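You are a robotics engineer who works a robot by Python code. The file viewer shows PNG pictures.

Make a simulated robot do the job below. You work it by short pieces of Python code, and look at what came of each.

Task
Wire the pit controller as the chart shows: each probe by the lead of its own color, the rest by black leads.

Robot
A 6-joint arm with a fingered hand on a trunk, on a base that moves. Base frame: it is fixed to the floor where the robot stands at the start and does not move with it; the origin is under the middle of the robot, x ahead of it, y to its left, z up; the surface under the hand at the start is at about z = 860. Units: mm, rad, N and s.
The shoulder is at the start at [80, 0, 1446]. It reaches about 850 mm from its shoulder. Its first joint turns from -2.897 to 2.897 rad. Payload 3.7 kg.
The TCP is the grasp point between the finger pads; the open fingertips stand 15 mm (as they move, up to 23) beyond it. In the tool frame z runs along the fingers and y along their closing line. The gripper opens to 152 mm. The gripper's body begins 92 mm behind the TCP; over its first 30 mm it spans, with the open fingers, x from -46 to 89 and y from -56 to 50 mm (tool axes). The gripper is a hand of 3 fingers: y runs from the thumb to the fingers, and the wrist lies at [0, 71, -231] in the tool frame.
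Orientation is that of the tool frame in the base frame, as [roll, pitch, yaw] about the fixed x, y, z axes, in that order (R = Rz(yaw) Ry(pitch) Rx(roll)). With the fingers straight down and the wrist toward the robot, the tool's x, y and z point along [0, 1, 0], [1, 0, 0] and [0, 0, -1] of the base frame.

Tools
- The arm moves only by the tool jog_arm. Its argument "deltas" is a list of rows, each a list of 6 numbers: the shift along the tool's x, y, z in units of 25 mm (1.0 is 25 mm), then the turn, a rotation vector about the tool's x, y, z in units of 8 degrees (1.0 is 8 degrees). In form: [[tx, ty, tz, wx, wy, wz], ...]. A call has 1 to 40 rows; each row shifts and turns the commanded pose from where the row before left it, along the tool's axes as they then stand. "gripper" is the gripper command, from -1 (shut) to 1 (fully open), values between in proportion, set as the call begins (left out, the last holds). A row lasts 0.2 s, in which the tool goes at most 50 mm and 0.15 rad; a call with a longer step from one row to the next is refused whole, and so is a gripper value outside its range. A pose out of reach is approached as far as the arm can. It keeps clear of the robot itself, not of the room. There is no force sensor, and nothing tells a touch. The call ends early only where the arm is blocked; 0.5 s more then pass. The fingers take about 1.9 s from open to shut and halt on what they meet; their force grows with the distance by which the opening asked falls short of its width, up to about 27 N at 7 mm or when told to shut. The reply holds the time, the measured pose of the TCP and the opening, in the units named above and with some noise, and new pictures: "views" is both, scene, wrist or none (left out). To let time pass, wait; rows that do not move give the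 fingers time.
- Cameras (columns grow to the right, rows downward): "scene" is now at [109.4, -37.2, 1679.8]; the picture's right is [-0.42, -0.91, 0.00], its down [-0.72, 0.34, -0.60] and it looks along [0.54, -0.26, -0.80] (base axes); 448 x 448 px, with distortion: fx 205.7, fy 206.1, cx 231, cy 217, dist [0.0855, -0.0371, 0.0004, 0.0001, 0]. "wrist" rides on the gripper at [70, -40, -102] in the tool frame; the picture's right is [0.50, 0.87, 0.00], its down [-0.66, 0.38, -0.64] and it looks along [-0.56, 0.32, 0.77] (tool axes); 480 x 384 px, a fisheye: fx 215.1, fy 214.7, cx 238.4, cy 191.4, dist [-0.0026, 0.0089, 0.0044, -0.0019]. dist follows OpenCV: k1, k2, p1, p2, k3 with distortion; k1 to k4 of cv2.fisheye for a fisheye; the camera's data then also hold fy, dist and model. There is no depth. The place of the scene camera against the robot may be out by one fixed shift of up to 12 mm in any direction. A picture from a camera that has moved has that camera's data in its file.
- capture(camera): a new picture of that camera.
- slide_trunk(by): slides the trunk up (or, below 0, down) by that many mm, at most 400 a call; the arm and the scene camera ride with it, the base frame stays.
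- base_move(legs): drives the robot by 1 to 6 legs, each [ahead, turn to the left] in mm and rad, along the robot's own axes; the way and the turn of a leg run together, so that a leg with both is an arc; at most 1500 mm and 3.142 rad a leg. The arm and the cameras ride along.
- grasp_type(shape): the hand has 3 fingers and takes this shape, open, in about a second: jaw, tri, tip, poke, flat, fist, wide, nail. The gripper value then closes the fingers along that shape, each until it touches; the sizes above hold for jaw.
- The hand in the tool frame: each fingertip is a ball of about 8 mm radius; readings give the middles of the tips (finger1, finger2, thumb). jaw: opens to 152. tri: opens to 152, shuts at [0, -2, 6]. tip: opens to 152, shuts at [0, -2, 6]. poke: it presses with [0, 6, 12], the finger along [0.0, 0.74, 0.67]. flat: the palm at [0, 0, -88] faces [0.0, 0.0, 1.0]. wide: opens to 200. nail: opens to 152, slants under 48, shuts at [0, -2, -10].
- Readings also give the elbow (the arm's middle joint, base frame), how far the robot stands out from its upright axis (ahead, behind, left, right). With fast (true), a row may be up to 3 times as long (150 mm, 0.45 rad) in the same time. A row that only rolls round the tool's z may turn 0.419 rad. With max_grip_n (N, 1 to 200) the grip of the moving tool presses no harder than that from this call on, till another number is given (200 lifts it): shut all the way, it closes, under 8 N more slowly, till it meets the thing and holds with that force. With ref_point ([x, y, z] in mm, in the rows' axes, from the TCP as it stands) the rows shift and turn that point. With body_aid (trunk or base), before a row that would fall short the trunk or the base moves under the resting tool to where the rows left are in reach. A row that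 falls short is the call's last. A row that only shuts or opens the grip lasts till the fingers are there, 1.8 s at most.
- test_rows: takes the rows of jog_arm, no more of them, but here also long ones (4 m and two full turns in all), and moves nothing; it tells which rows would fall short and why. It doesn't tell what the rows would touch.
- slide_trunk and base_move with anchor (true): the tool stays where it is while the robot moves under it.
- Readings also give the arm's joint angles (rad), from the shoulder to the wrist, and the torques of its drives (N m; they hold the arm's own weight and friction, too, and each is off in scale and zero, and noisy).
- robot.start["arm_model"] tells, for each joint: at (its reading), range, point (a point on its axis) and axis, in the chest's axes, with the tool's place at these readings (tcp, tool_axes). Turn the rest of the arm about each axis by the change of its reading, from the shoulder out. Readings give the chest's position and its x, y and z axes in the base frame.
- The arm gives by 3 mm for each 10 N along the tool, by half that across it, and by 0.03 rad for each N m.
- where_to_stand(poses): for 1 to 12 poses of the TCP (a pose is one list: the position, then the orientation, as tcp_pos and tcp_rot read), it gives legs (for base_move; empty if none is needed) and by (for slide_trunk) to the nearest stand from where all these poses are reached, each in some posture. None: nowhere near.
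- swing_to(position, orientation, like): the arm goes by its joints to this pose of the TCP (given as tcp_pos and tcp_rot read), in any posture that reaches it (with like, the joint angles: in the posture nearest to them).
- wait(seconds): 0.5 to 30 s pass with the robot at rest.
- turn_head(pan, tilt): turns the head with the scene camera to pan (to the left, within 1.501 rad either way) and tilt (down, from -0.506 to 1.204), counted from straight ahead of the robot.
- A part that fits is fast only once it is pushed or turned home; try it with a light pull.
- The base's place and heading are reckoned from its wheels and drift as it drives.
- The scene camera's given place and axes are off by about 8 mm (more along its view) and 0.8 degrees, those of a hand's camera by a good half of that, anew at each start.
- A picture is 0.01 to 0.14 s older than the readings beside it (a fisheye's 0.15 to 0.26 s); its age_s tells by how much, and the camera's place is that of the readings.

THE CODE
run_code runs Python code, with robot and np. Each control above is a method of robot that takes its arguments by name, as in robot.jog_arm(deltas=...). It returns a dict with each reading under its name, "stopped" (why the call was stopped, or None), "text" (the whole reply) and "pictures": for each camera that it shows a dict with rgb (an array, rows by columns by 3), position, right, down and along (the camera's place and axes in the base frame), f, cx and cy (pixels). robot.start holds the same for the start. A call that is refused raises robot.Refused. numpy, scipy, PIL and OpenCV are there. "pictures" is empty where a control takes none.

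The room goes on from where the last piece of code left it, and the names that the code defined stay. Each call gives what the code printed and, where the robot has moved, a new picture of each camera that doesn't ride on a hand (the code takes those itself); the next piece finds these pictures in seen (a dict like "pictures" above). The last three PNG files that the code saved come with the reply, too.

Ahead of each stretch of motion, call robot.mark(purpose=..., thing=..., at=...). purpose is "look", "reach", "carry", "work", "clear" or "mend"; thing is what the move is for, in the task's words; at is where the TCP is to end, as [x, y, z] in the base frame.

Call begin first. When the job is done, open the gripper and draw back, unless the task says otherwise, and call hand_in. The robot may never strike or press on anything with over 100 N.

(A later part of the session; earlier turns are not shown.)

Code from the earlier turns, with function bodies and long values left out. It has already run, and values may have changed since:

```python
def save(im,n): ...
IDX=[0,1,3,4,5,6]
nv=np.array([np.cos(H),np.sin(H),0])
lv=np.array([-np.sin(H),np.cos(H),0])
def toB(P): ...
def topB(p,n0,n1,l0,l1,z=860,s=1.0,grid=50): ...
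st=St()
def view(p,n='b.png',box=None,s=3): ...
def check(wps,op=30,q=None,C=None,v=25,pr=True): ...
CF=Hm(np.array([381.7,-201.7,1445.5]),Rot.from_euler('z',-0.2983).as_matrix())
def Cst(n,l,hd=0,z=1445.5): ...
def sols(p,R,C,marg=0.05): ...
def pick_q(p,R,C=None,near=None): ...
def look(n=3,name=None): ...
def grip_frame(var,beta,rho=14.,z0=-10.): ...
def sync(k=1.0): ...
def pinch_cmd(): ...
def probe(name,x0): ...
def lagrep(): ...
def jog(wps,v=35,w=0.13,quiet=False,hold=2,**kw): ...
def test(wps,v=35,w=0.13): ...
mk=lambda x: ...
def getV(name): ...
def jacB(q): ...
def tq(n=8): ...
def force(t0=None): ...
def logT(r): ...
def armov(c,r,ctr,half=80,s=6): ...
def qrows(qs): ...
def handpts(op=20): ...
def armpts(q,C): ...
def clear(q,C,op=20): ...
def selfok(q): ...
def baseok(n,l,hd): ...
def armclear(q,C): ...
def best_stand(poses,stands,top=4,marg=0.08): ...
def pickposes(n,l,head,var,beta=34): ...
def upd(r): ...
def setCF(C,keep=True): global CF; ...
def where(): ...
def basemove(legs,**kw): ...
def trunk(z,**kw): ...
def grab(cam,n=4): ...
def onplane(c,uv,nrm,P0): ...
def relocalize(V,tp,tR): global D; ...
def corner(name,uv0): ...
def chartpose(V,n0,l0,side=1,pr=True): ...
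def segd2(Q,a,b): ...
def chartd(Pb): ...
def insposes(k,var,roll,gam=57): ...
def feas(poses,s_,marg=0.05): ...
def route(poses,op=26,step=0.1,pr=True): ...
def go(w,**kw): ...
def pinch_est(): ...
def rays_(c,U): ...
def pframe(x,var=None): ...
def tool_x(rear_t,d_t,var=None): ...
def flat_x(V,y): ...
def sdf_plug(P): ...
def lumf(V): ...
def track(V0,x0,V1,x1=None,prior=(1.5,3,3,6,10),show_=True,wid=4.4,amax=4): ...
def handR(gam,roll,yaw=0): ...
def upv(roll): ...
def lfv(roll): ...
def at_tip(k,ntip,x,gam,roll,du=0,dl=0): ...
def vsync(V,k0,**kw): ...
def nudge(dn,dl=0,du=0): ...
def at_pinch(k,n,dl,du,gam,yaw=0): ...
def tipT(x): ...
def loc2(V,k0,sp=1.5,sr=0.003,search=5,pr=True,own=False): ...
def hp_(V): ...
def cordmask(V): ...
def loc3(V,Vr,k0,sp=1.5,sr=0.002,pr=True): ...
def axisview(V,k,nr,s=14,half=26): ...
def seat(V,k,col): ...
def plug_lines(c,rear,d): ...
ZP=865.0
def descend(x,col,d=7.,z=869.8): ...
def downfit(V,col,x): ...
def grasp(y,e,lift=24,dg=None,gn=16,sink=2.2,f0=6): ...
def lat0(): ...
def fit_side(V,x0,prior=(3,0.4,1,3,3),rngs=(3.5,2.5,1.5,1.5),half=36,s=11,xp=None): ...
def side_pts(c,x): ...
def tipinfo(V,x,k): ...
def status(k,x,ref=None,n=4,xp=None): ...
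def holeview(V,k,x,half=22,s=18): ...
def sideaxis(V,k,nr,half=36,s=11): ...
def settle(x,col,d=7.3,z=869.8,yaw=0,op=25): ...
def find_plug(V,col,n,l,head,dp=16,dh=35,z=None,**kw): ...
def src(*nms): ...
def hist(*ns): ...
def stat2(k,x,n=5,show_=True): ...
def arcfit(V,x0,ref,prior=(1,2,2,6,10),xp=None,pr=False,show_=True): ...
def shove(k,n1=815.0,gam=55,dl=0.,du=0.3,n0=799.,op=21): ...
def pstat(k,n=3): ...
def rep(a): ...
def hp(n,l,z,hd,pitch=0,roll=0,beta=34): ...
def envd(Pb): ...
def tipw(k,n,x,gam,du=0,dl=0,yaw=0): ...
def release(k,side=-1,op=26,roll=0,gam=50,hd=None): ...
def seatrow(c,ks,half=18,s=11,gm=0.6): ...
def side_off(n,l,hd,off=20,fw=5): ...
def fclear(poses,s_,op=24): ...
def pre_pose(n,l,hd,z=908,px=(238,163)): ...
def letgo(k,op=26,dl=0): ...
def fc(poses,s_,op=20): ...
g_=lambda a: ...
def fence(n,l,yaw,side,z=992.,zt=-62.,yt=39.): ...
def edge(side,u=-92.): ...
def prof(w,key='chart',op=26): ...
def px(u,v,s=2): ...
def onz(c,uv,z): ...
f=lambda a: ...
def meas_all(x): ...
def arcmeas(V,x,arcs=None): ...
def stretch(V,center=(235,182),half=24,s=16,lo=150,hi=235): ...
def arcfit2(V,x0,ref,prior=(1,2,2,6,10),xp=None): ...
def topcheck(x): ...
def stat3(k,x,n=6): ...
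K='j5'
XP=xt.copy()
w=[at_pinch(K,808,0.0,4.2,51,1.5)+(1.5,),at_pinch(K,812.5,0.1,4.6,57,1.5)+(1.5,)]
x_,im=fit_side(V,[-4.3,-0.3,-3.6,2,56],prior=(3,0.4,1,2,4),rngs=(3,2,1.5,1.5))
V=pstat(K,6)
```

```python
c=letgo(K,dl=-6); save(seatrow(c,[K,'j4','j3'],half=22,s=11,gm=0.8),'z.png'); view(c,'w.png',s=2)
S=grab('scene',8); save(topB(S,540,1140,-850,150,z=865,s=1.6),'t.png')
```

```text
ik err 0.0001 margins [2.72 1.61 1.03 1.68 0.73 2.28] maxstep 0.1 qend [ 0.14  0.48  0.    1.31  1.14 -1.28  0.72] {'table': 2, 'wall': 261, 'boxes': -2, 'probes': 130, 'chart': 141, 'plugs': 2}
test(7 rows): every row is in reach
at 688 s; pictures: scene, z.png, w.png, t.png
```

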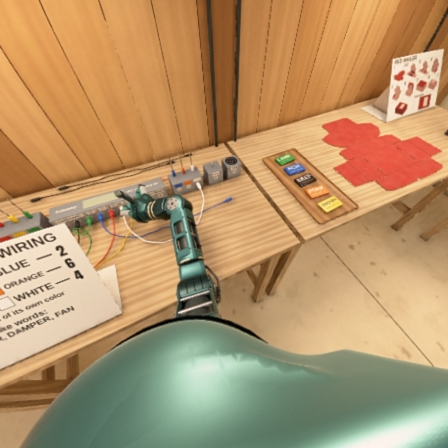

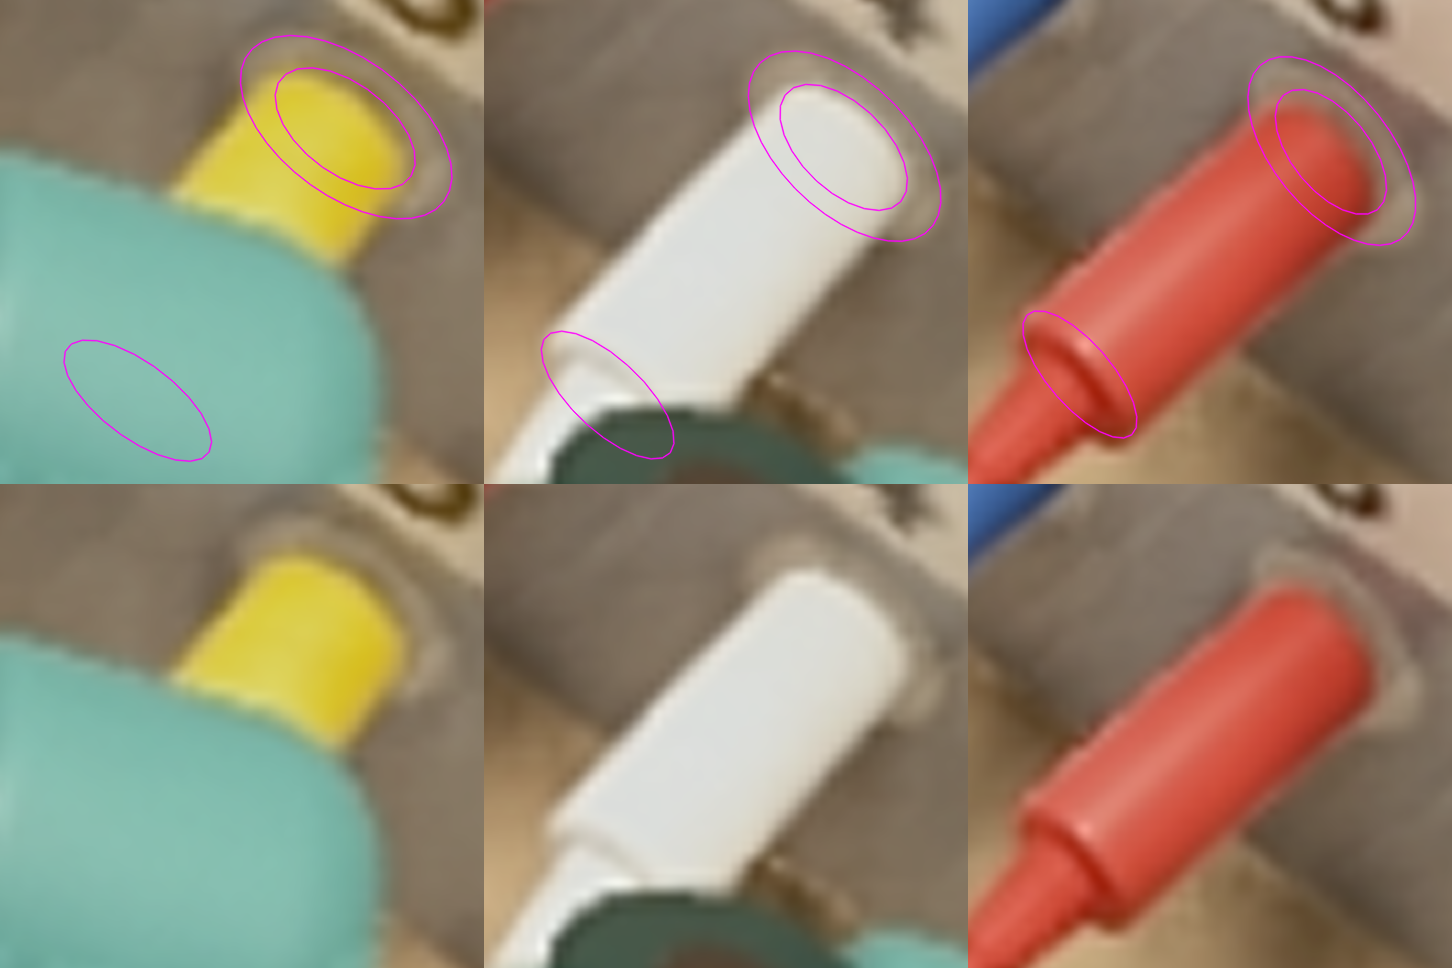

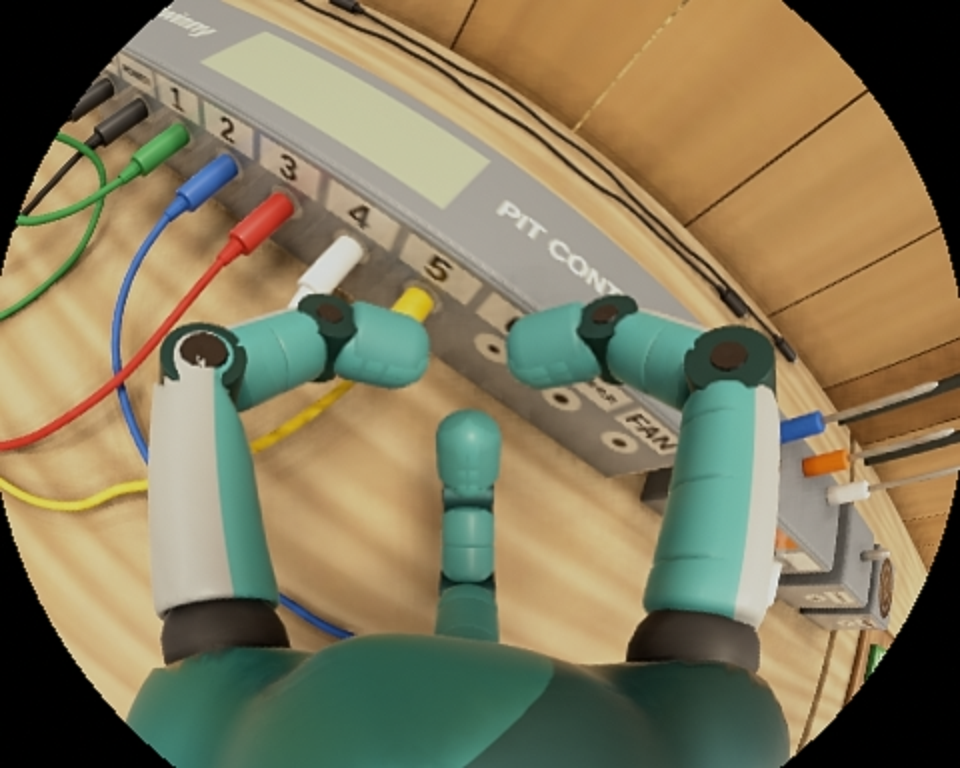

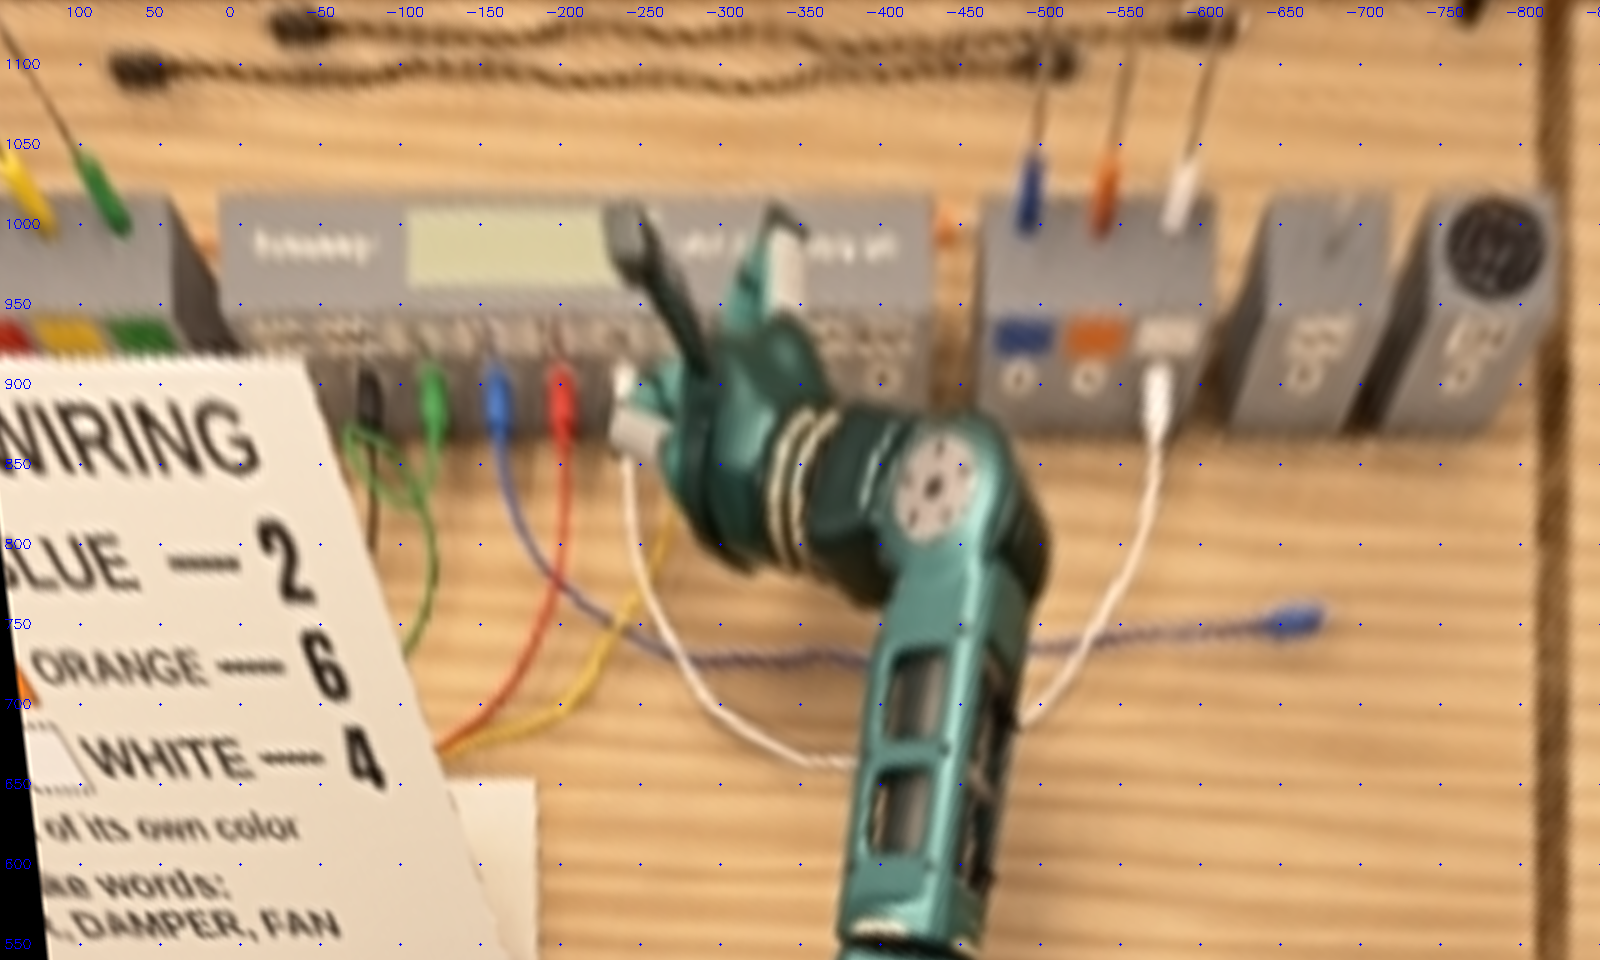

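```python
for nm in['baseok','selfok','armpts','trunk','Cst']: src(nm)
print(st.r['text'])
view(S,'s.png',s=2)
```

```text
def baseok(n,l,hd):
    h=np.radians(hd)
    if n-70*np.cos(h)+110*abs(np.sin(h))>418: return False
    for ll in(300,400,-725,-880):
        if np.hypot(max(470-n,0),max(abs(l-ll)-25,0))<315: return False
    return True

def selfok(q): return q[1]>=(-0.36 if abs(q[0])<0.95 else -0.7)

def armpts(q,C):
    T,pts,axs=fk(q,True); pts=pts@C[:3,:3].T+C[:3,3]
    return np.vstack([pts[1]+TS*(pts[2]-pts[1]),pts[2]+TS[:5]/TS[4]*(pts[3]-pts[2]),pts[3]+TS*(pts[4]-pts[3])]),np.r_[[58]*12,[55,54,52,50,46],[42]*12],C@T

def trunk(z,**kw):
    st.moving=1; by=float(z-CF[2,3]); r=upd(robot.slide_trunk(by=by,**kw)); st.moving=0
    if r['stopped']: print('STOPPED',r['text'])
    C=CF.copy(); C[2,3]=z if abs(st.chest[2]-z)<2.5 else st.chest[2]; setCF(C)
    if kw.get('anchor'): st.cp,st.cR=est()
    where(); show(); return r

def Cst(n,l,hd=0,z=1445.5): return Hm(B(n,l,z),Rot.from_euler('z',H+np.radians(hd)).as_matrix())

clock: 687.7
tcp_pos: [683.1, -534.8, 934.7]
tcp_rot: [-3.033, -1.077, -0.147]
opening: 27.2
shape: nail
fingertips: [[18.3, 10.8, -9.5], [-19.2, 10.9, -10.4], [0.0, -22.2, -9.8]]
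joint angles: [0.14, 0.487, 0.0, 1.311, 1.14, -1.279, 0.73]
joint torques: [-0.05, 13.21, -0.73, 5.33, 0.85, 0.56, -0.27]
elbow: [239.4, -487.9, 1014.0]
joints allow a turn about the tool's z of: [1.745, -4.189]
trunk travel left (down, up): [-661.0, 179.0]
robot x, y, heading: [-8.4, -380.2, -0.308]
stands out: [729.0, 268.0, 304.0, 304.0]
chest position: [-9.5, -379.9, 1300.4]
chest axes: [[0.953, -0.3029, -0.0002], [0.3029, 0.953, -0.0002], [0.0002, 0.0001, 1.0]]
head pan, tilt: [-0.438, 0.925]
at 688 s; pictures: s.png
```

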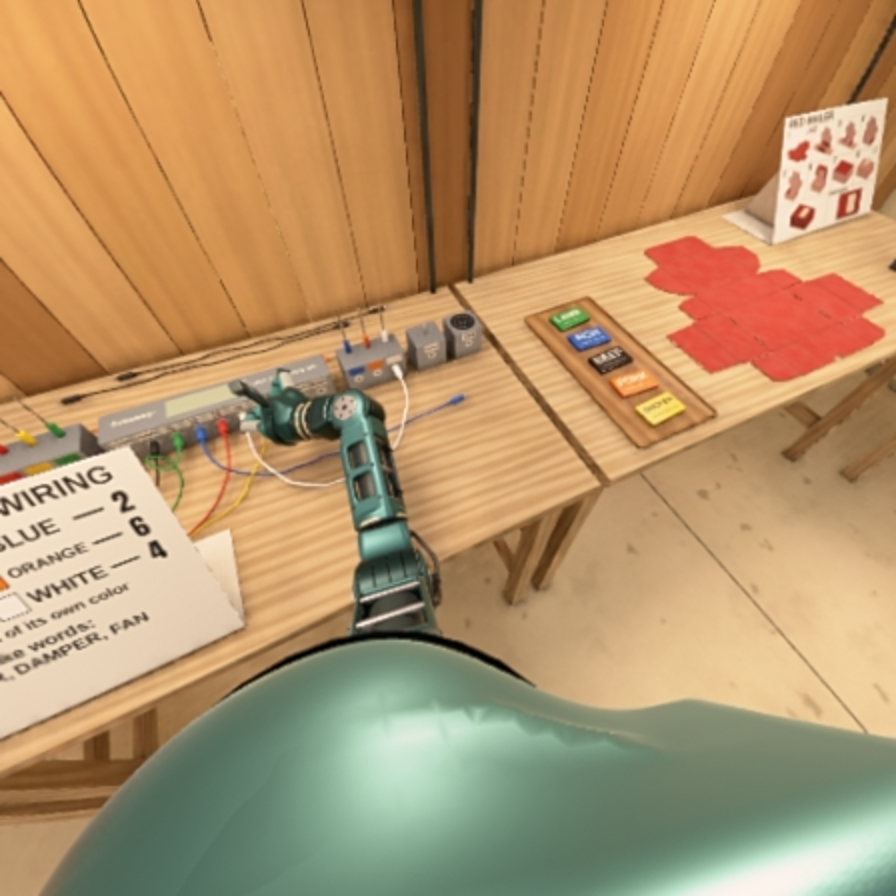

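```python
VAR='f1'; TIPL=41.5; ROLL=0
C2=Cst(450,-372,0,1300)
for p in[hp(966,-385,1050,0,0,0,5),hp(955,-425,960,0,0,0,0),hp(951,-431,869,0,0,0,0),hp(985,-431,869,0,0,0,0),hp(985,-428,915,-45,0,0,12),pre_pose(995,-417,-90),hp(995,-424,870,-90),hp(995,-424,870,-75)]:
    print([(q[IDX].round(2).tolist(),bool(selfok(q)),clear(q,C2,30)) for q in sols(*p,C2,0.04)])
w,cl=route([hp(715,-345,1000,0,0,15,35),hp(614,-385,1050,0,0,0,5)],op=30)
```

```text
[]
[]
[]
[]
[([0.23, 0.48, 1.73, 0.63, -1.93, 1.85], True, {'table': 46, 'wall': 37, 'boxes': 6, 'probes': 16, 'chart': 146, 'plugs': 128})]
[([-0.14, 0.45, 1.67, -0.24, -1.55, 2.51], True, {'table': 36, 'wall': 13, 'boxes': 33, 'probes': 106, 'chart': 108, 'plugs': 76})]
[([-0.09, 0.37, 1.66, -0.21, -1.44, 2.49], True, {'table': -2, 'wall': 26, 'boxes': 21, 'probes': 90, 'chart': 114, 'plugs': 69})]
[([-0.05, 0.3, 1.75, -0.04, -1.44, 2.21], True, {'table': -2, 'wall': 32, 'boxes': 12, 'probes': 76, 'chart': 118, 'plugs': 76})]
Traceback (most recent call last):
  File "code342", line 5, in <module>
    w,cl=route([hp(715,-345,1000,0,0,15,35),hp(614,-385,1050,0,0,0,5)],op=30)
         ~~~~~^^^^^^^^^^^^^^^^^^^^^^^^^^^^^^^^^^^^^^^^^^^^^^^^^^^^^^^^^^^^^^^
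  File "code117", line 4, in route
    for ps_ in poses: qs.append(pick_q(ps_[0],ps_[1],near=qs[-1]))
                                ~~~~~~^^^^^^^^^^^^^^^^^^^^^^^^^^^
  File "code37", line 4, in pick_q
    assert s_,'no IK'
           ^^
AssertionError: no IK
at 688 s; pictures: none, as the robot has not moved
```

```python
res=[]
hpts=handpts(26)
for zc in(1300,):
  C2=Cst(450,-372,0,zc)
  for hd in range(-180,180,15):
    for beta in(0,10,20,30):
        p,R=hp(958,-431,870,hd,0,0,beta)
        so=[q for q in sols(p,R,C2,0.08) if selfok(q)]
        if not so: continue
        P=toB(hpts[:,:3]@R.T+p); tips=P[[7,14,21]]
        low=tips[tips[:,2]<874]; i=np.argmin(low[:,0]); dn=946.5-low[i,0]
        p2=p+nv*dn; so=[q for q in sols(p2,R,C2,0.08) if selfok(q)]
        if not so: continue
        cl=clear(so[0],C2,26)
        if min(cl['boxes'],cl['probes'])>-2: print(hd,beta,so[0][IDX].round(2).tolist(),{k:cl[k] for k in('boxes','probes','table')},'pinch n %.0f'%(958+dn),(tips+[dn,0,0]).round().astype(int).tolist())
```

```text
-105 0 [0.23, 0.29, 1.83, 0.31, -1.49, 2.73] {'boxes': -1, 'probes': 6, 'table': 2} pinch n 963 [[956, -458, 870], [946, -423, 870], [982, -432, 870]]
-105 10 [0.12, 0.3, 1.83, 0.11, -1.51, 2.73] {'boxes': 0, 'probes': 30, 'table': 1} pinch n 963 [[956, -458, 875], [946, -423, 869], [982, -432, 869]]
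-105 20 [0.02, 0.32, 1.79, -0.09, -1.53, 2.73] {'boxes': 1, 'probes': 44, 'table': 1} pinch n 963 [[956, -456, 880], [946, -423, 869], [982, -433, 869]]
-105 30 [-0.07, 0.34, 1.72, -0.28, -1.52, 2.72] {'boxes': 2, 'probes': 46, 'table': -1} pinch n 963 [[957, -454, 884], [946, -423, 868], [982, -433, 868]]
at 688 s; pictures: none, as the robot has not moved
```

```python
C2=Cst(450,-372,0,1300)
pp=pre_pose(963,-417,-104); print(toB(pp[0]+pp[1]@grip_frame(VAR,0)[0]))
for p in[pp,hp(967,-430,890,-106,0,0,30),hp(967,-432,872,-106,0,0,30),hp(1000,-432,872,-95,0,0,32)]:
    print([(q[IDX].round(2).tolist(),bool(selfok(q)),clear(q,C2,26)) for q in sols(*p,C2,0.04)])
for pre in[hp(632,-385,1005,-90,0),hp(632,-380,1010,-75,5),hp(640,-385,1010,-95,0,0,25)]:
    try:
        w,cl=route([hp(735,-345,1000,-25,10,12,38),pre],op=26)
        q=pick_q(*pre); print([min(clear(q,Cst(n,-372,0,1300),26).items(),key=lambda kv:kv[1]) for n in range(98,451,44)])
    except Exception as ex: print('ERR',ex)
```

```text
[ 979.15727066 -404.48735495  908.        ]
[([-0.16, 0.44, 1.69, -0.38, -1.62, 2.72], True, {'table': 36, 'wall': 41, 'boxes': 17, 'probes': 69, 'chart': 106, 'plugs': 74})]
[([-0.07, 0.38, 1.74, -0.3, -1.59, 2.72], True, {'table': 19, 'wall': 55, 'boxes': 7, 'probes': 49, 'chart': 116, 'plugs': 79})]
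[([-0.07, 0.36, 1.7, -0.29, -1.53, 2.74], True, {'table': 1, 'wall': 55, 'boxes': 7, 'probes': 49, 'chart': 116, 'plugs': 74})]
[([-0.06, 0.4, 1.62, -0.22, -1.45, 2.56], True, {'table': 1, 'wall': 20, 'boxes': 31, 'probes': 81, 'chart': 117, 'plugs': 74})]
rows 16 qend [-0.2   0.56  0.    1.91 -0.28 -1.89  2.46] {'table': 49, 'wall': 292, 'boxes': 43, 'probes': 139, 'chart': 81, 'plugs': 42} selfok True
[('chart', 76), ('chart', 78), ('chart', 70), ('boxes', 68), ('boxes', 58), ('probes', 53), ('probes', 45), ('boxes', 58), ('wall', 37)]
rows 14 qend [-0.22  0.5   0.    2.02 -0.22 -1.89  2.22] {'table': 49, 'wall': 292, 'boxes': 43, 'probes': 139, 'chart': 69, 'plugs': 42} selfok True
[('chart', 63), ('chart', 68), ('chart', 69), ('chart', 67), ('boxes', 62), ('probes', 60), ('probes', 58), ('boxes', 62), ('wall', 46)]
rows 17 qend [-0.13  0.61  0.    1.89 -0.15 -1.92  2.59] {'table': 49, 'wall': 292, 'boxes': 43, 'probes': 139, 'chart': 95, 'plugs': 42} selfok True
[('chart', 96), ('chart', 102), ('boxes', 95), ('boxes', 71), ('boxes', 66), ('probes', 46), ('probes', 41), ('probes', 62), ('wall', 29)]
at 688 s; pictures: none, as the robot has not moved
```

```python
pre=hp(625,-380,1010,-80,4)
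w,cl=route([hp(735,-345,1000,-25,10,12,38),pre],op=26)
robot.mark(purpose='reach',thing='right plug of the orange lead',at=list(map(float,pp[0])))
if min(cl.values())>10 and go(w,hold=0):
    r=basemove([[350,0.012]])
    if not r['stopped']:
        V=look(5,'oR0'); view(V,'w.png',s=2); save(topB(V,880,1120,-640,-300,z=863,s=3.5,grid=20),'t.png')
```

```text
rows 15 qend [-0.23  0.51  0.    2.01 -0.26 -1.91  2.3 ] {'table': 49, 'wall': 292, 'boxes': 43, 'probes': 139, 'chart': 69, 'plugs': 42} selfok True
test(15 rows): every row is in reach
t 691.3 pinch [ 626.  -379.5 1010.4] fk-cmd [1.  0.5 0.4] [-0.05  0.04  0.23] open 27.2 rho [21.2 22.1 22.2] z [ -9.5 -10.4  -9.8] tipz [1027.4 1008.1 1007.7] 
   q [-0.232, 0.508, 0.0, 2.005, -0.258, -1.904, 2.292] tq [0.16, 12.33, -0.28, 3.69, -0.14, 0.7, -0.19]
base [ 456.7 -375.6 1300. ] hd -0.3
t 694.0 pinch [ 985.4 -380.4 1010.9] fk-cmd [1.7 0.2 0.9] [-0.08  0.01  0.31] open 27.2 rho [21.2 22.1 22.2] z [ -9.5 -10.4  -9.8] tipz [1028.  1008.7 1008.2] 
   q [-0.232, 0.51, 0.0, 2.004, -0.258, -1.904, 2.292] tq [-0.31, 12.3, -0.55, 3.49, -0.21, 0.69, -0.15]
at 694 s; pictures: scene, w.png, t.png
```

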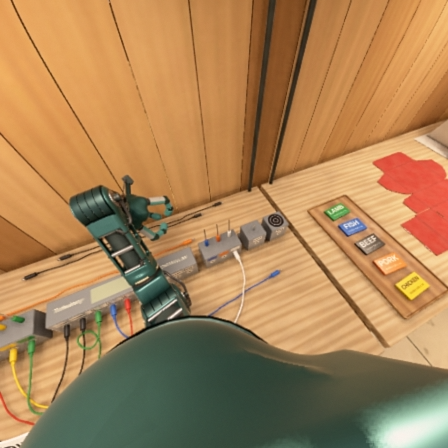

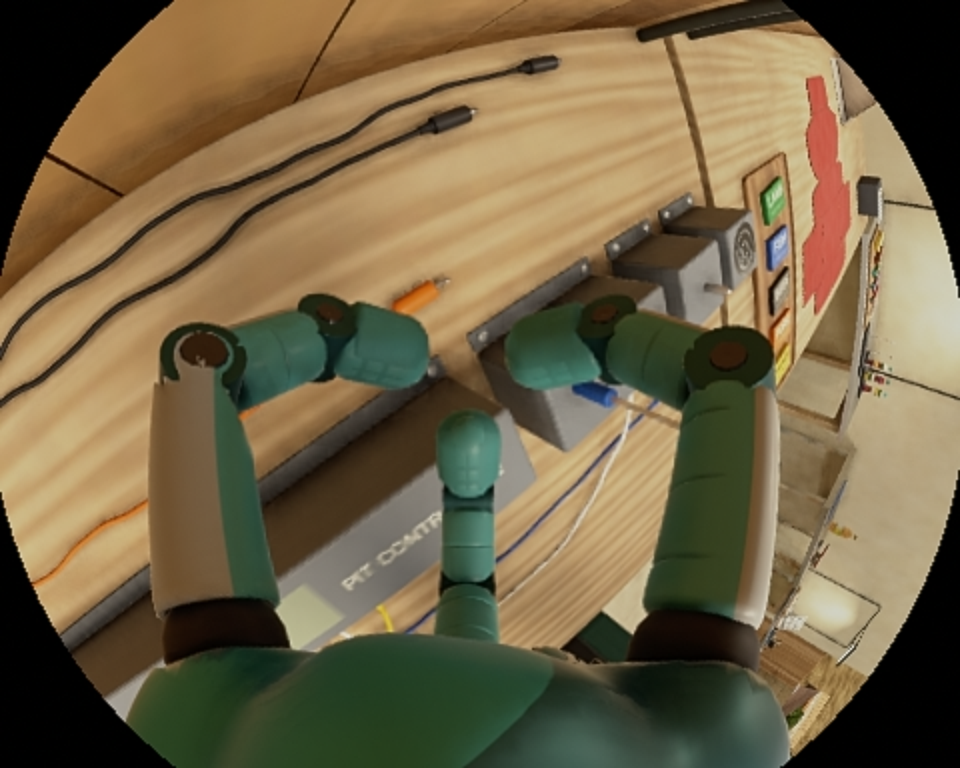

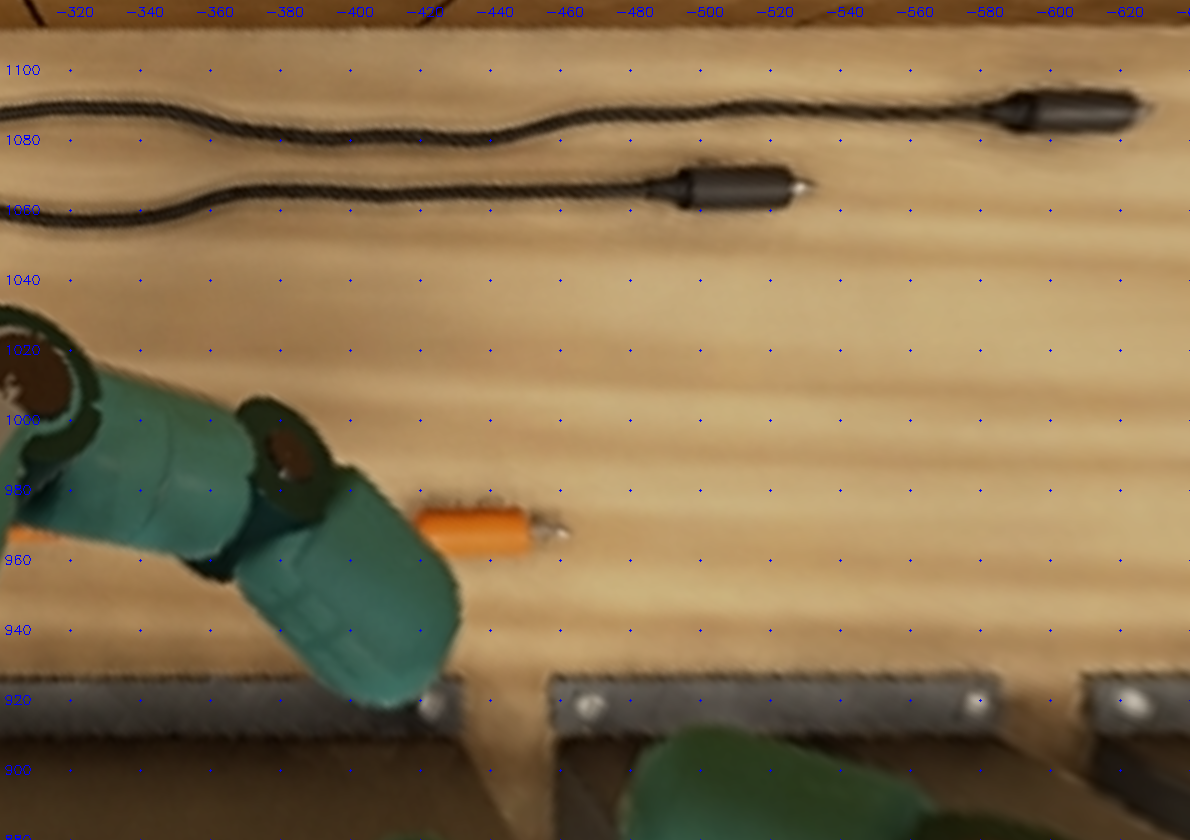

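```python
relocalize(V,V['tp']-4.5*nv+3*lv,V['tR']); sync()
w=[hp(976,-420,950,-100,0,0,32)+(30,),hp(969,-438,895,-106,0,0,30)+(22,),hp(968,-440,880,-106,0,0,30)+(10,),hp(970,-440,872.5,-106,0,0,30)+(6,)]
w2=[hp(985,-438,872.3,-102,0,0,31)+(8,),hp(1000,-436,872.6,-96,0,0,33)+(8,)]
bad,path=check(w+w2,op=26)
if bad<0.01 and test(w+w2):
    jog(w,hold=0,quiet=True)
    robot.mark(purpose='work',thing='draw the orange plug away from the controller',at=list(map(float,w2[-1][0])))
    jog(w2,hold=3)
    V=look(5,'oR1'); view(V,'w.png',s=2); x=find_plug(V,'orange',996,-419,-90,dp=14,dh=28,z=ZP); save(topB(V,900,1100,-520,-320,z=863,s=4.5,grid=20),'t.png')
```

```text
base [ 452.2 -372.6 1300. ] hd -0.3
ik err 0.0000 margins [2.66 1.51 0.6  2.57 0.14 0.28] maxstep 0.08 qend [-0.07  0.4   0.    1.62 -0.24 -1.45  2.57] {'table': 1, 'wall': 20, 'boxes': 8, 'probes': 50, 'chart': 103, 'plugs': 73}
test(15 rows): every row is in reach
t 698.0 pinch [ 999.6 -435.3  872.2] fk-cmd [-0.4  0.7 -0.3] [-0.26  0.23  0.32] open 27.2 rho [21.2 22.1 22.2] z [ -9.5 -10.4  -9.8] tipz [887.3 870.3 869.7] 
   q [-0.075, 0.401, 0.0, 1.613, -0.246, -1.452, 2.567] tq [-0.04, 11.58, -0.69, 4.57, -0.29, 0.67, -0.11]
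coarse [   0.6  989.5 -412.   -74. ]
plug orange rear n,l,head,z [ 989.7 -412.4  -76.3  865. ] sd [0.17 0.09 0.63 0.01] med 0.36 [32]
at 698 s; pictures: scene, w.png, fit.png, t.png
```

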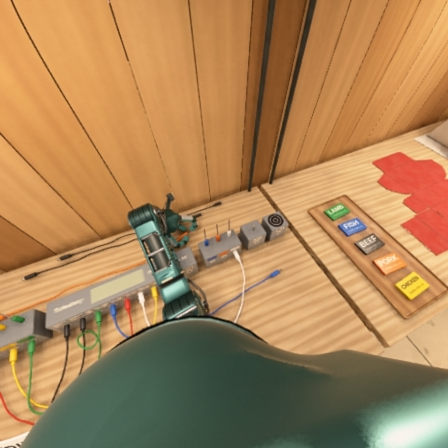

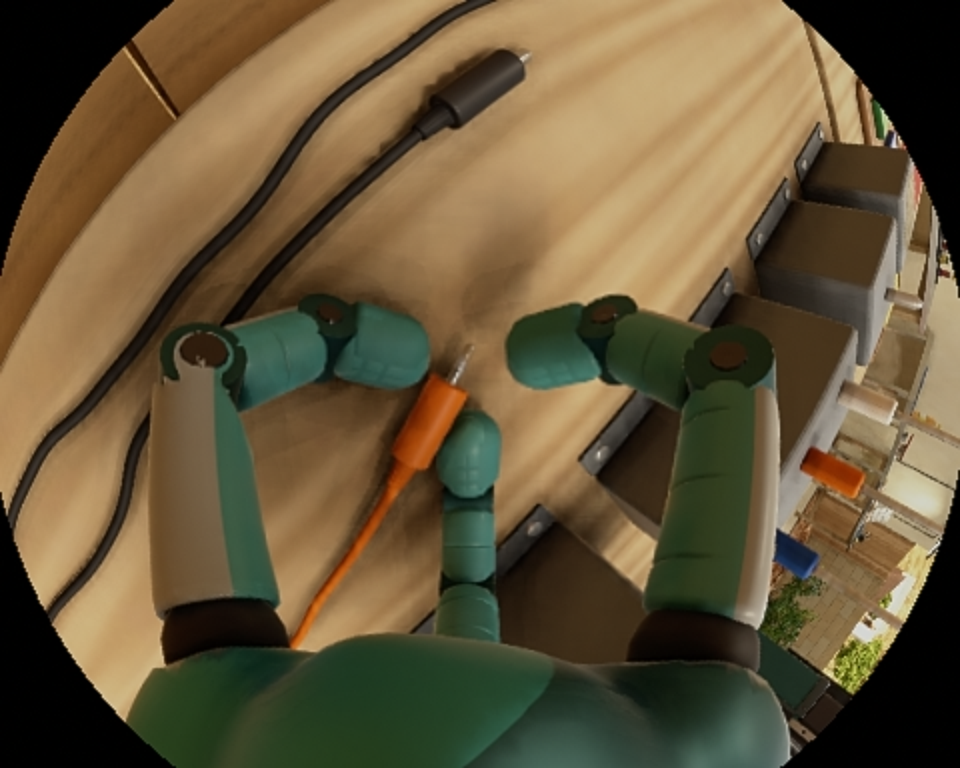

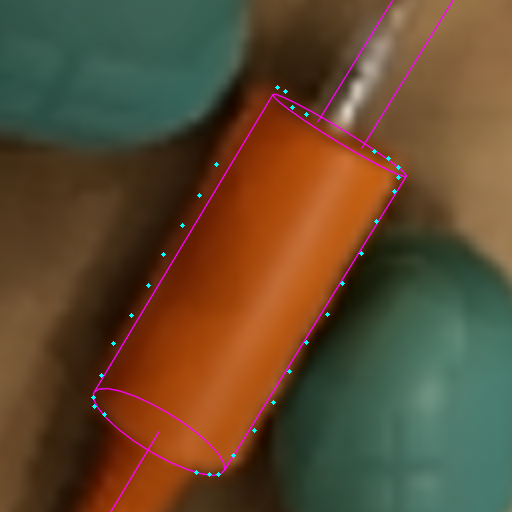

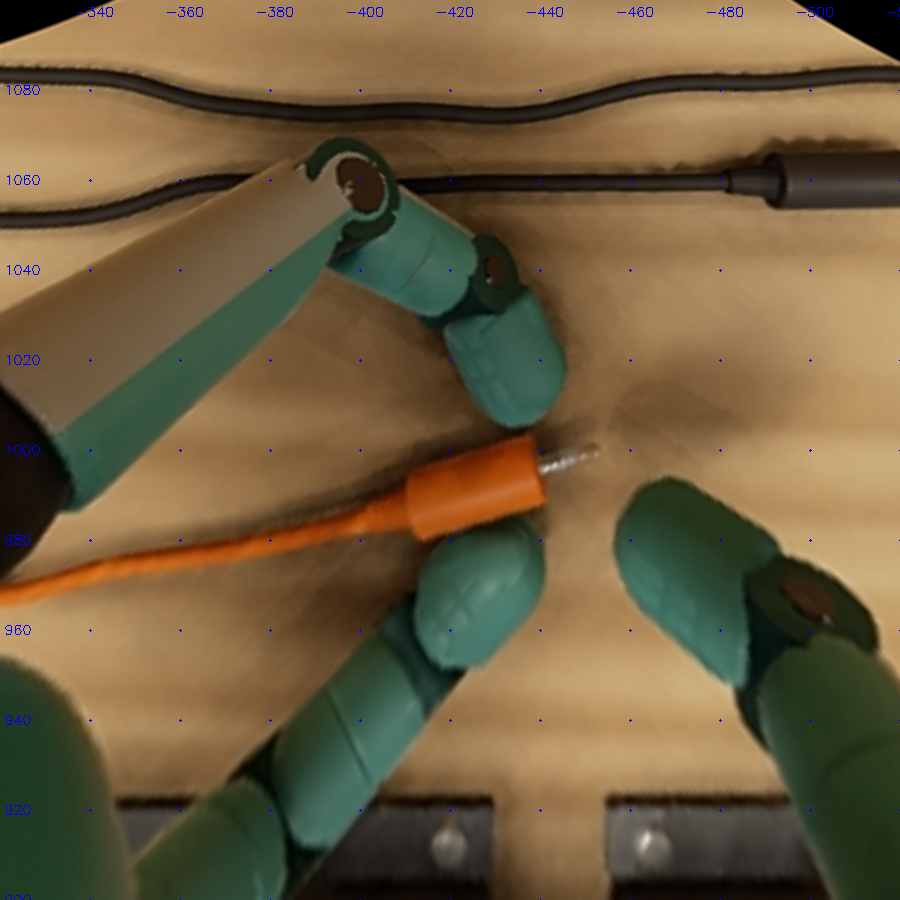

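```python
robot.mark(purpose='reach',thing='right plug of the orange lead',at=list(map(float,hp(991.4,-419.5,870,-78)[0])))
Vd,y,e=settle(x,'orange',yaw=-1.5,z=869.3,op=24); view(Vd,'w.png',s=2)
```

```text
ik err 0.0001 margins [2.79 1.45 0.8  2.66 0.55 0.52] maxstep 0.08 qend [-0.08  0.3   0.    1.76 -0.08 -1.44  2.28] {'table': -2, 'wall': 22, 'boxes': 12, 'probes': 69, 'chart': 117, 'plugs': 73}
t 700.1 pinch [ 991.7 -420.   871.7] fk-cmd [ 0.2 -0.6  2.4] [ 0.23  0.03 -0.26] open 23.2 rho [19.7 20.  20.6] z [-10.2  -9.6 -10.1] tipz [886.7 869.8 870.3] 
   q [-0.073, 0.304, 0.0, 1.763, -0.08, -1.454, 2.281] tq [0.0, 9.86, -0.78, 3.73, 0.29, 0.7, -0.05]
plug orange rear n,l,head,z [ 988.1 -413.9  -69.8  865.1] sd [0.21 0.12 0.72 0.01] med 0.30 [28]
pinch ahead of rear 6.9, left 1.3
at 700 s; pictures: scene, fit.png, w.png
```

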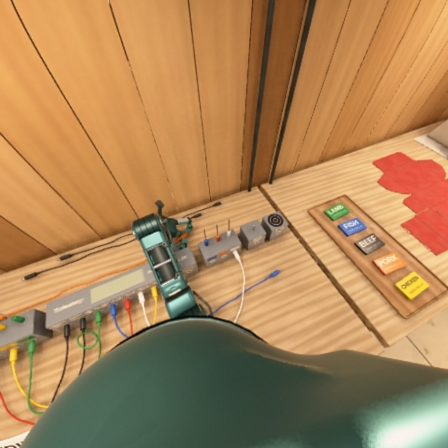

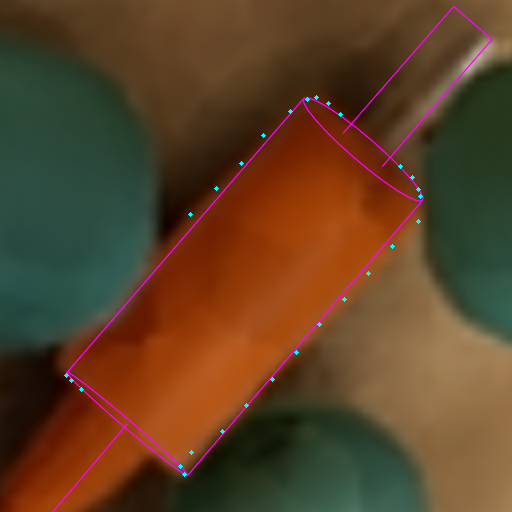

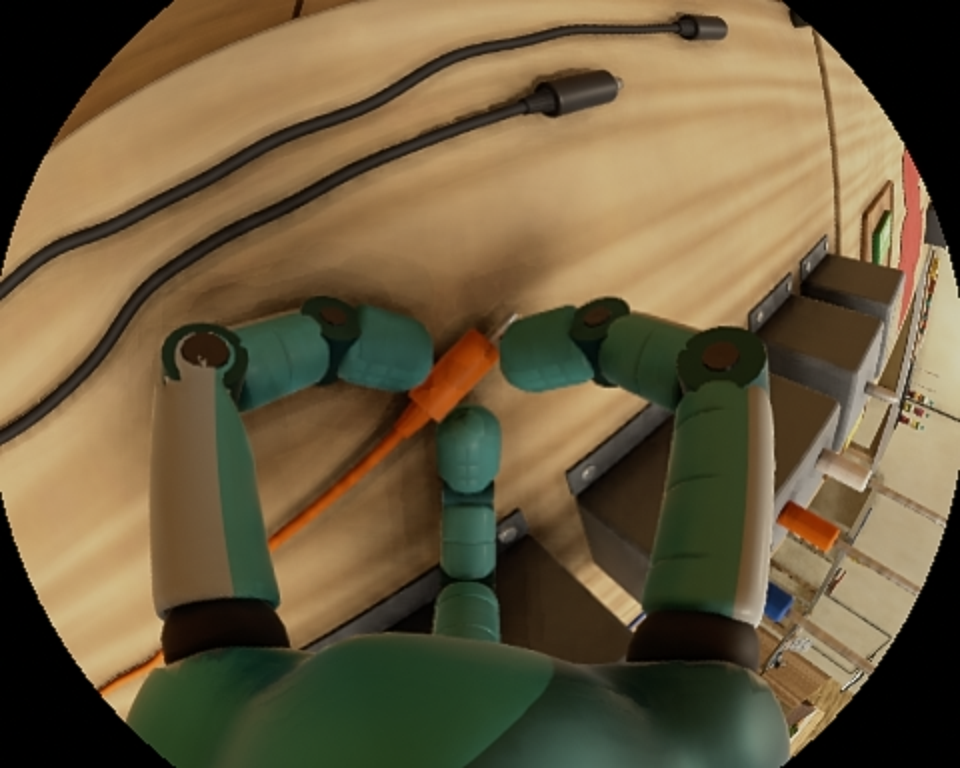

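```python
WPIN=0.7
x0=flat_x(Vd,np.array([989.6,-412.6,-76,865.1])); print(x0)
xf,im=fit_side(Vd,x0,prior=(3,2,0.2,5,0.2),half=44,s=10); save(im,'fit2.png')
```

```text
[-7.68436323 -0.49582201 -6.6079671   2.08351885 33.77223836]
side fit [-6.7  -1.38 -6.57  5.37 33.78] n 69 med 0.31
at 700 s; pictures: fit2.png
```

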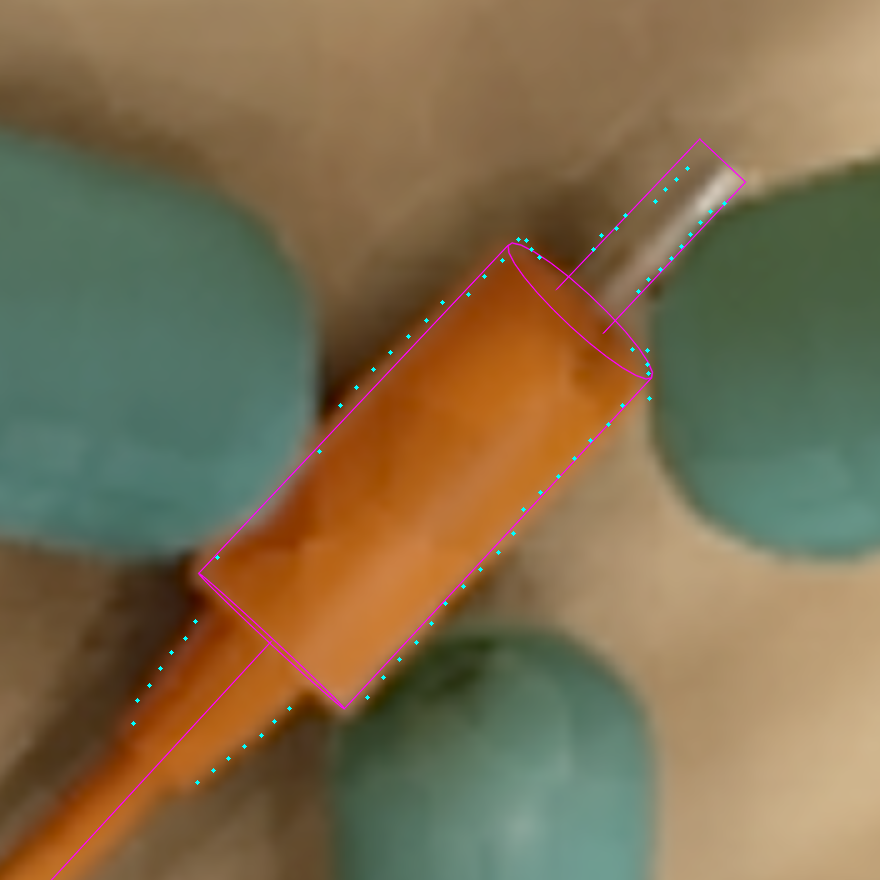

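```python
y[2]=-74.0
V=grasp(y,np.array([6.8,0.4]),dg=7.3,sink=2.8,lift=26); WPIN=0.7
xt,im=fit_side(V,[-6.5,lat0(),-4.5,1,37],xp=[-6.5,lat0(),-4.6,1.5,37],half=44,s=10); save(im,'fit2.png'); print(st.tips,topcheck(xt))
C3=Cst(122,-374,0,1300)
for p in [(655,-420,1560),(600,-600,1495),(555,-680,1430),(562,-620,1387),(590,-530,1300),(660,-430,1170),(730,-370,1040)]:
    out=[]
    for hd in(-80,-60,-40,-20,0):
        ok=[pt for pt in range(0,91,10) if [q for q in sols(*hp(*p,hd,pt),C3,0.06) if selfok(q)]]
        out.append((hd,ok[:1]+ok[-1:]))
    print('   ',p,out)
for n,l,h in[(560,-620,-100),(560,-620,-120),(560,-620,-80),(540,-600,-130)]: print((n,l,h),fc(pickposes(n,l,h,'f1'),(122,-374,0,1300),26))
for k,r_ in(('j6',29),('ORANGE',-29),('BLUE',-29)): print(k,fc(insposes(k,'f1',r_),(122,-374,0,1300)))
```

```text
closed 12.4 [  8.5   4.7 -12.5 -12.4   7.3 -10.5  -0.6 -14.3 -10.4] [ 990.7 -420.7  869.6]
lifted 12.4
t 704.7 pinch [ 990.2 -421.   895.6] fk-cmd [-1.  -1.   0.3] [ 0.23  0.06 -0.28] open 10.9 rho [ 7.7 14.6 14. ] z [-13.2 -10.4  -9.8] tipz [906.5 895.6 895.5] 
   q [-0.056, 0.314, 0.0, 1.845, -0.028, -1.543, 2.201] tq [-0.11, 11.04, -0.87, 4.66, -0.11, 0.74, -0.19]
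side fit [-7.1  -0.57 -2.72  3.28 37.87] n 45 med 0.26
[[  6.5   4.1 -13.2]
 [-12.9   6.9 -10.4]
 [  0.  -14.   -9.8]] 14.3
    (655, -420, 1560) [(-80, [60, 90]), (-60, [70, 90]), (-40, [90, 90]), (-20, [90, 90]), (0, [70, 90])]
    (600, -600, 1495) [(-80, [70, 90]), (-60, [90, 90]), (-40, [90, 90]), (-20, [70, 90]), (0, [60, 90])]
    (555, -680, 1430) [(-80, [80, 90]), (-60, []), (-40, [70, 90]), (-20, [60, 90]), (0, [60, 90])]
    (562, -620, 1387) [(-80, [70, 90]), (-60, []), (-40, []), (-20, [60, 90]), (0, [60, 90])]
    (590, -530, 1300) [(-80, [60, 90]), (-60, []), (-40, []), (-20, []), (0, [60, 90])]
    (660, -430, 1170) [(-80, [40, 90]), (-60, [40, 90]), (-40, [60, 90]), (-20, [70, 90]), (0, [50, 90])]
    (730, -370, 1040) [(-80, [0, 90]), (-60, [0, 90]), (-40, [10, 90]), (-20, [20, 90]), (0, [20, 90])]
(560, -620, -100) ([0.44, 0.21, 1.9, -0.01, -1.49, 2.17], 0.36, {'boxes': 197, 'chart': 243})
(560, -620, -120) ([0.38, 0.28, 1.79, -0.24, -1.5, 2.53], 0.36, {'boxes': 201, 'chart': 234})
(560, -620, -80) ([0.54, 0.16, 1.97, 0.25, -1.56, 1.79], 0.29, {'boxes': 202, 'chart': 253})
(540, -600, -130) ([0.33, 0.26, 1.82, -0.36, -1.57, 2.71], 0.29, {'boxes': 217, 'chart': 227})
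j6 ([0.18, 0.5, 1.17, 1.19, -1.29, 0.59], 0.51, {'boxes': -1, 'chart': 159})
ORANGE ([0.27, 0.54, 1.32, 0.28, -1.43, 0.36], 0.33, {'boxes': -1, 'chart': 207})
BLUE ([0.18, 0.51, 1.37, 0.24, -1.43, 0.44], 0.32, {'boxes': -1, 'chart': 184})
at 705 s; pictures: scene, fit2.png
```

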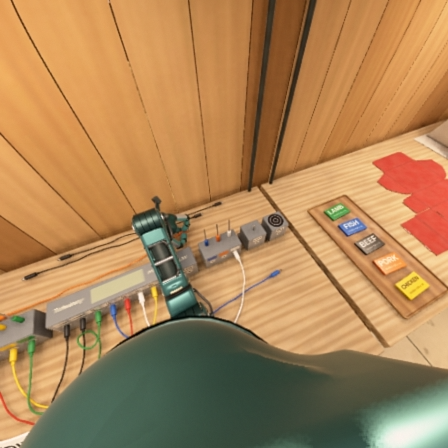

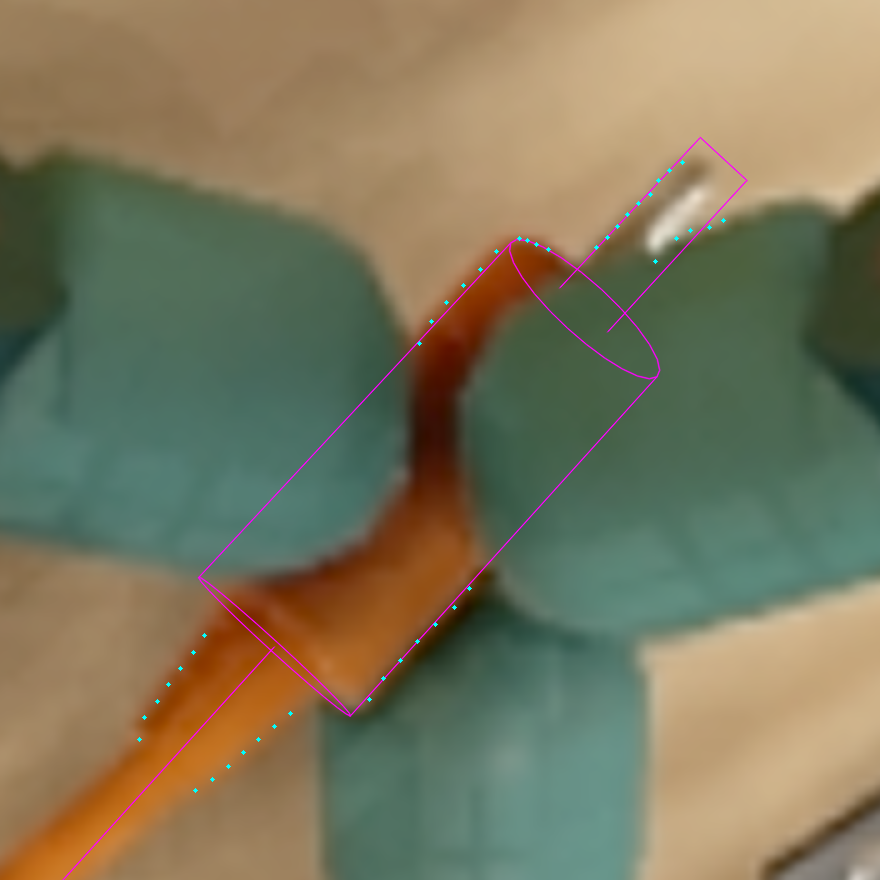

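```python
xt[2]=-3.6; XP=xt.copy()
ok=None
for mid in([hp(992,-415,990,-74,3),hp(995,-380,1150,-58,32),hp(995,-330,1350,-25,68),hp(990,-310,1560,0,80)],
           [hp(992,-415,990,-74,3),hp(1000,-370,1130,-45,35),hp(1000,-320,1300,-5,68),hp(990,-310,1560,0,80)]):
    try:
        w,cl=route(mid,op=10); print([tuple(toB(p+R@grip_frame(VAR,0)[0]).round().astype(int).tolist()) for p,R,_ in w[::3]])
        if min(cl.values())>7 and ok is None: ok=w
    except Exception as ex: print('ERR',ex)
```

```text
ERR no IK
ERR no IK
at 705 s; pictures: none, as the robot has not moved
```

```python
def fmap(pts,C,hds=(-80,-60,-40,-20,0,20),marg=0.06):
    for p in pts:
        out=[]
        for hd in hds:
            ok=[pt for pt in range(0,91,10) if [q for q in sols(*hp(*p,hd,pt),C,marg) if selfok(q)]]
            out.append((hd,ok[:1]+ok[-1:]))
        print('   ',p,out)
fmap([(992,-415,990),(1000,-380,1100),(1000,-350,1200),(1000,-330,1300),(1000,-320,1420),(995,-310,1560)],CF)
```

```text
(992, -415, 990) [(-80, [0, 90]), (-60, [0, 90]), (-40, [10, 90]), (-20, [20, 90]), (0, [30, 90]), (20, [40, 90])]
    (1000, -380, 1100) [(-80, [30, 90]), (-60, [30, 90]), (-40, [30, 90]), (-20, [40, 90]), (0, [40, 90]), (20, [50, 90])]
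    (1000, -350, 1200) [(-80, [40, 90]), (-60, [40, 90]), (-40, [50, 90]), (-20, [80, 90]), (0, [70, 90]), (20, [50, 90])]
    (1000, -330, 1300) [(-80, [50, 90]), (-60, [50, 90]), (-40, [60, 90]), (-20, [90, 90]), (0, [90, 90]), (20, [60, 90])]
    (1000, -320, 1420) [(-80, [50, 90]), (-60, [60, 90]), (-40, [70, 90]), (-20, []), (0, []), (20, [60, 90])]
    (995, -310, 1560) [(-80, [50, 90]), (-60, [60, 90]), (-40, [70, 90]), (-20, [90, 90]), (0, [90, 90]), (20, [60, 90])]
at 705 s; pictures: none, as the robot has not moved
```

```python
mid=[hp(993,-412,975,-68,5),hp(998,-395,1060,-25,38),hp(1000,-380,1150,12,62),hp(1000,-370,1320,20,74),hp(995,-360,1560,20,78)]
w,cl=route(mid,op=10); print([tuple(toB(p+R@grip_frame(VAR,0)[0]).round().astype(int).tolist()) for p,R,_ in w[::3]])
w=[(p,R,30) for p,R,_ in w]
robot.mark(purpose='carry',thing='orange lead over the controller to jack 6',at=list(map(float,at_tip('j6',829,xt,44,29)[0])))
if min(cl.values())>7 and go(w,hold=3):
    V=look(4,'lift'); x_,im=fit_side(V,xt,xp=XP,half=44,s=10); save(im,'fit2.png'); view(V,'w.png',s=2)
    S=grab('scene',4); view(S,'s.png',s=2)
```

```text
rows 31 qend [ 0.4   1.34  0.    2.08  1.36 -1.64  1.21] {'table': 51, 'wall': 36, 'boxes': 16, 'probes': 56, 'chart': 114, 'plugs': 87} selfok True
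[(994, -417, 923), (997, -413, 980), (1004, -412, 1002), (1004, -404, 1034), (1006, -390, 1065), (1016, -380, 1097), (1000, -380, 1150), (1008, -377, 1255), (1008, -372, 1352), (1016, -372, 1454), (995, -360, 1560)]
test(43 rows): every row is in reach
t 715.1 pinch [ 992.7 -363.3 1560.5] fk-cmd [-2.3 -3.4  0.5] [ 0.02 -0.1  -0.59] open 11.2 rho [ 9.6 14.  13.2] z [-11.4 -11.1 -11.1] tipz [1575.3 1559.5 1560.5] 
   q [0.412, 1.34, 0.0, 2.091, 1.358, -1.644, 1.213] tq [0.16, 13.91, -0.68, -0.41, -0.31, 1.31, -0.2]
side fit [-7.47 -1.15 -1.8   4.18 42.11] n 24 med 0.33
at 718 s; pictures: scene, fit2.png, w.png, s.png
```

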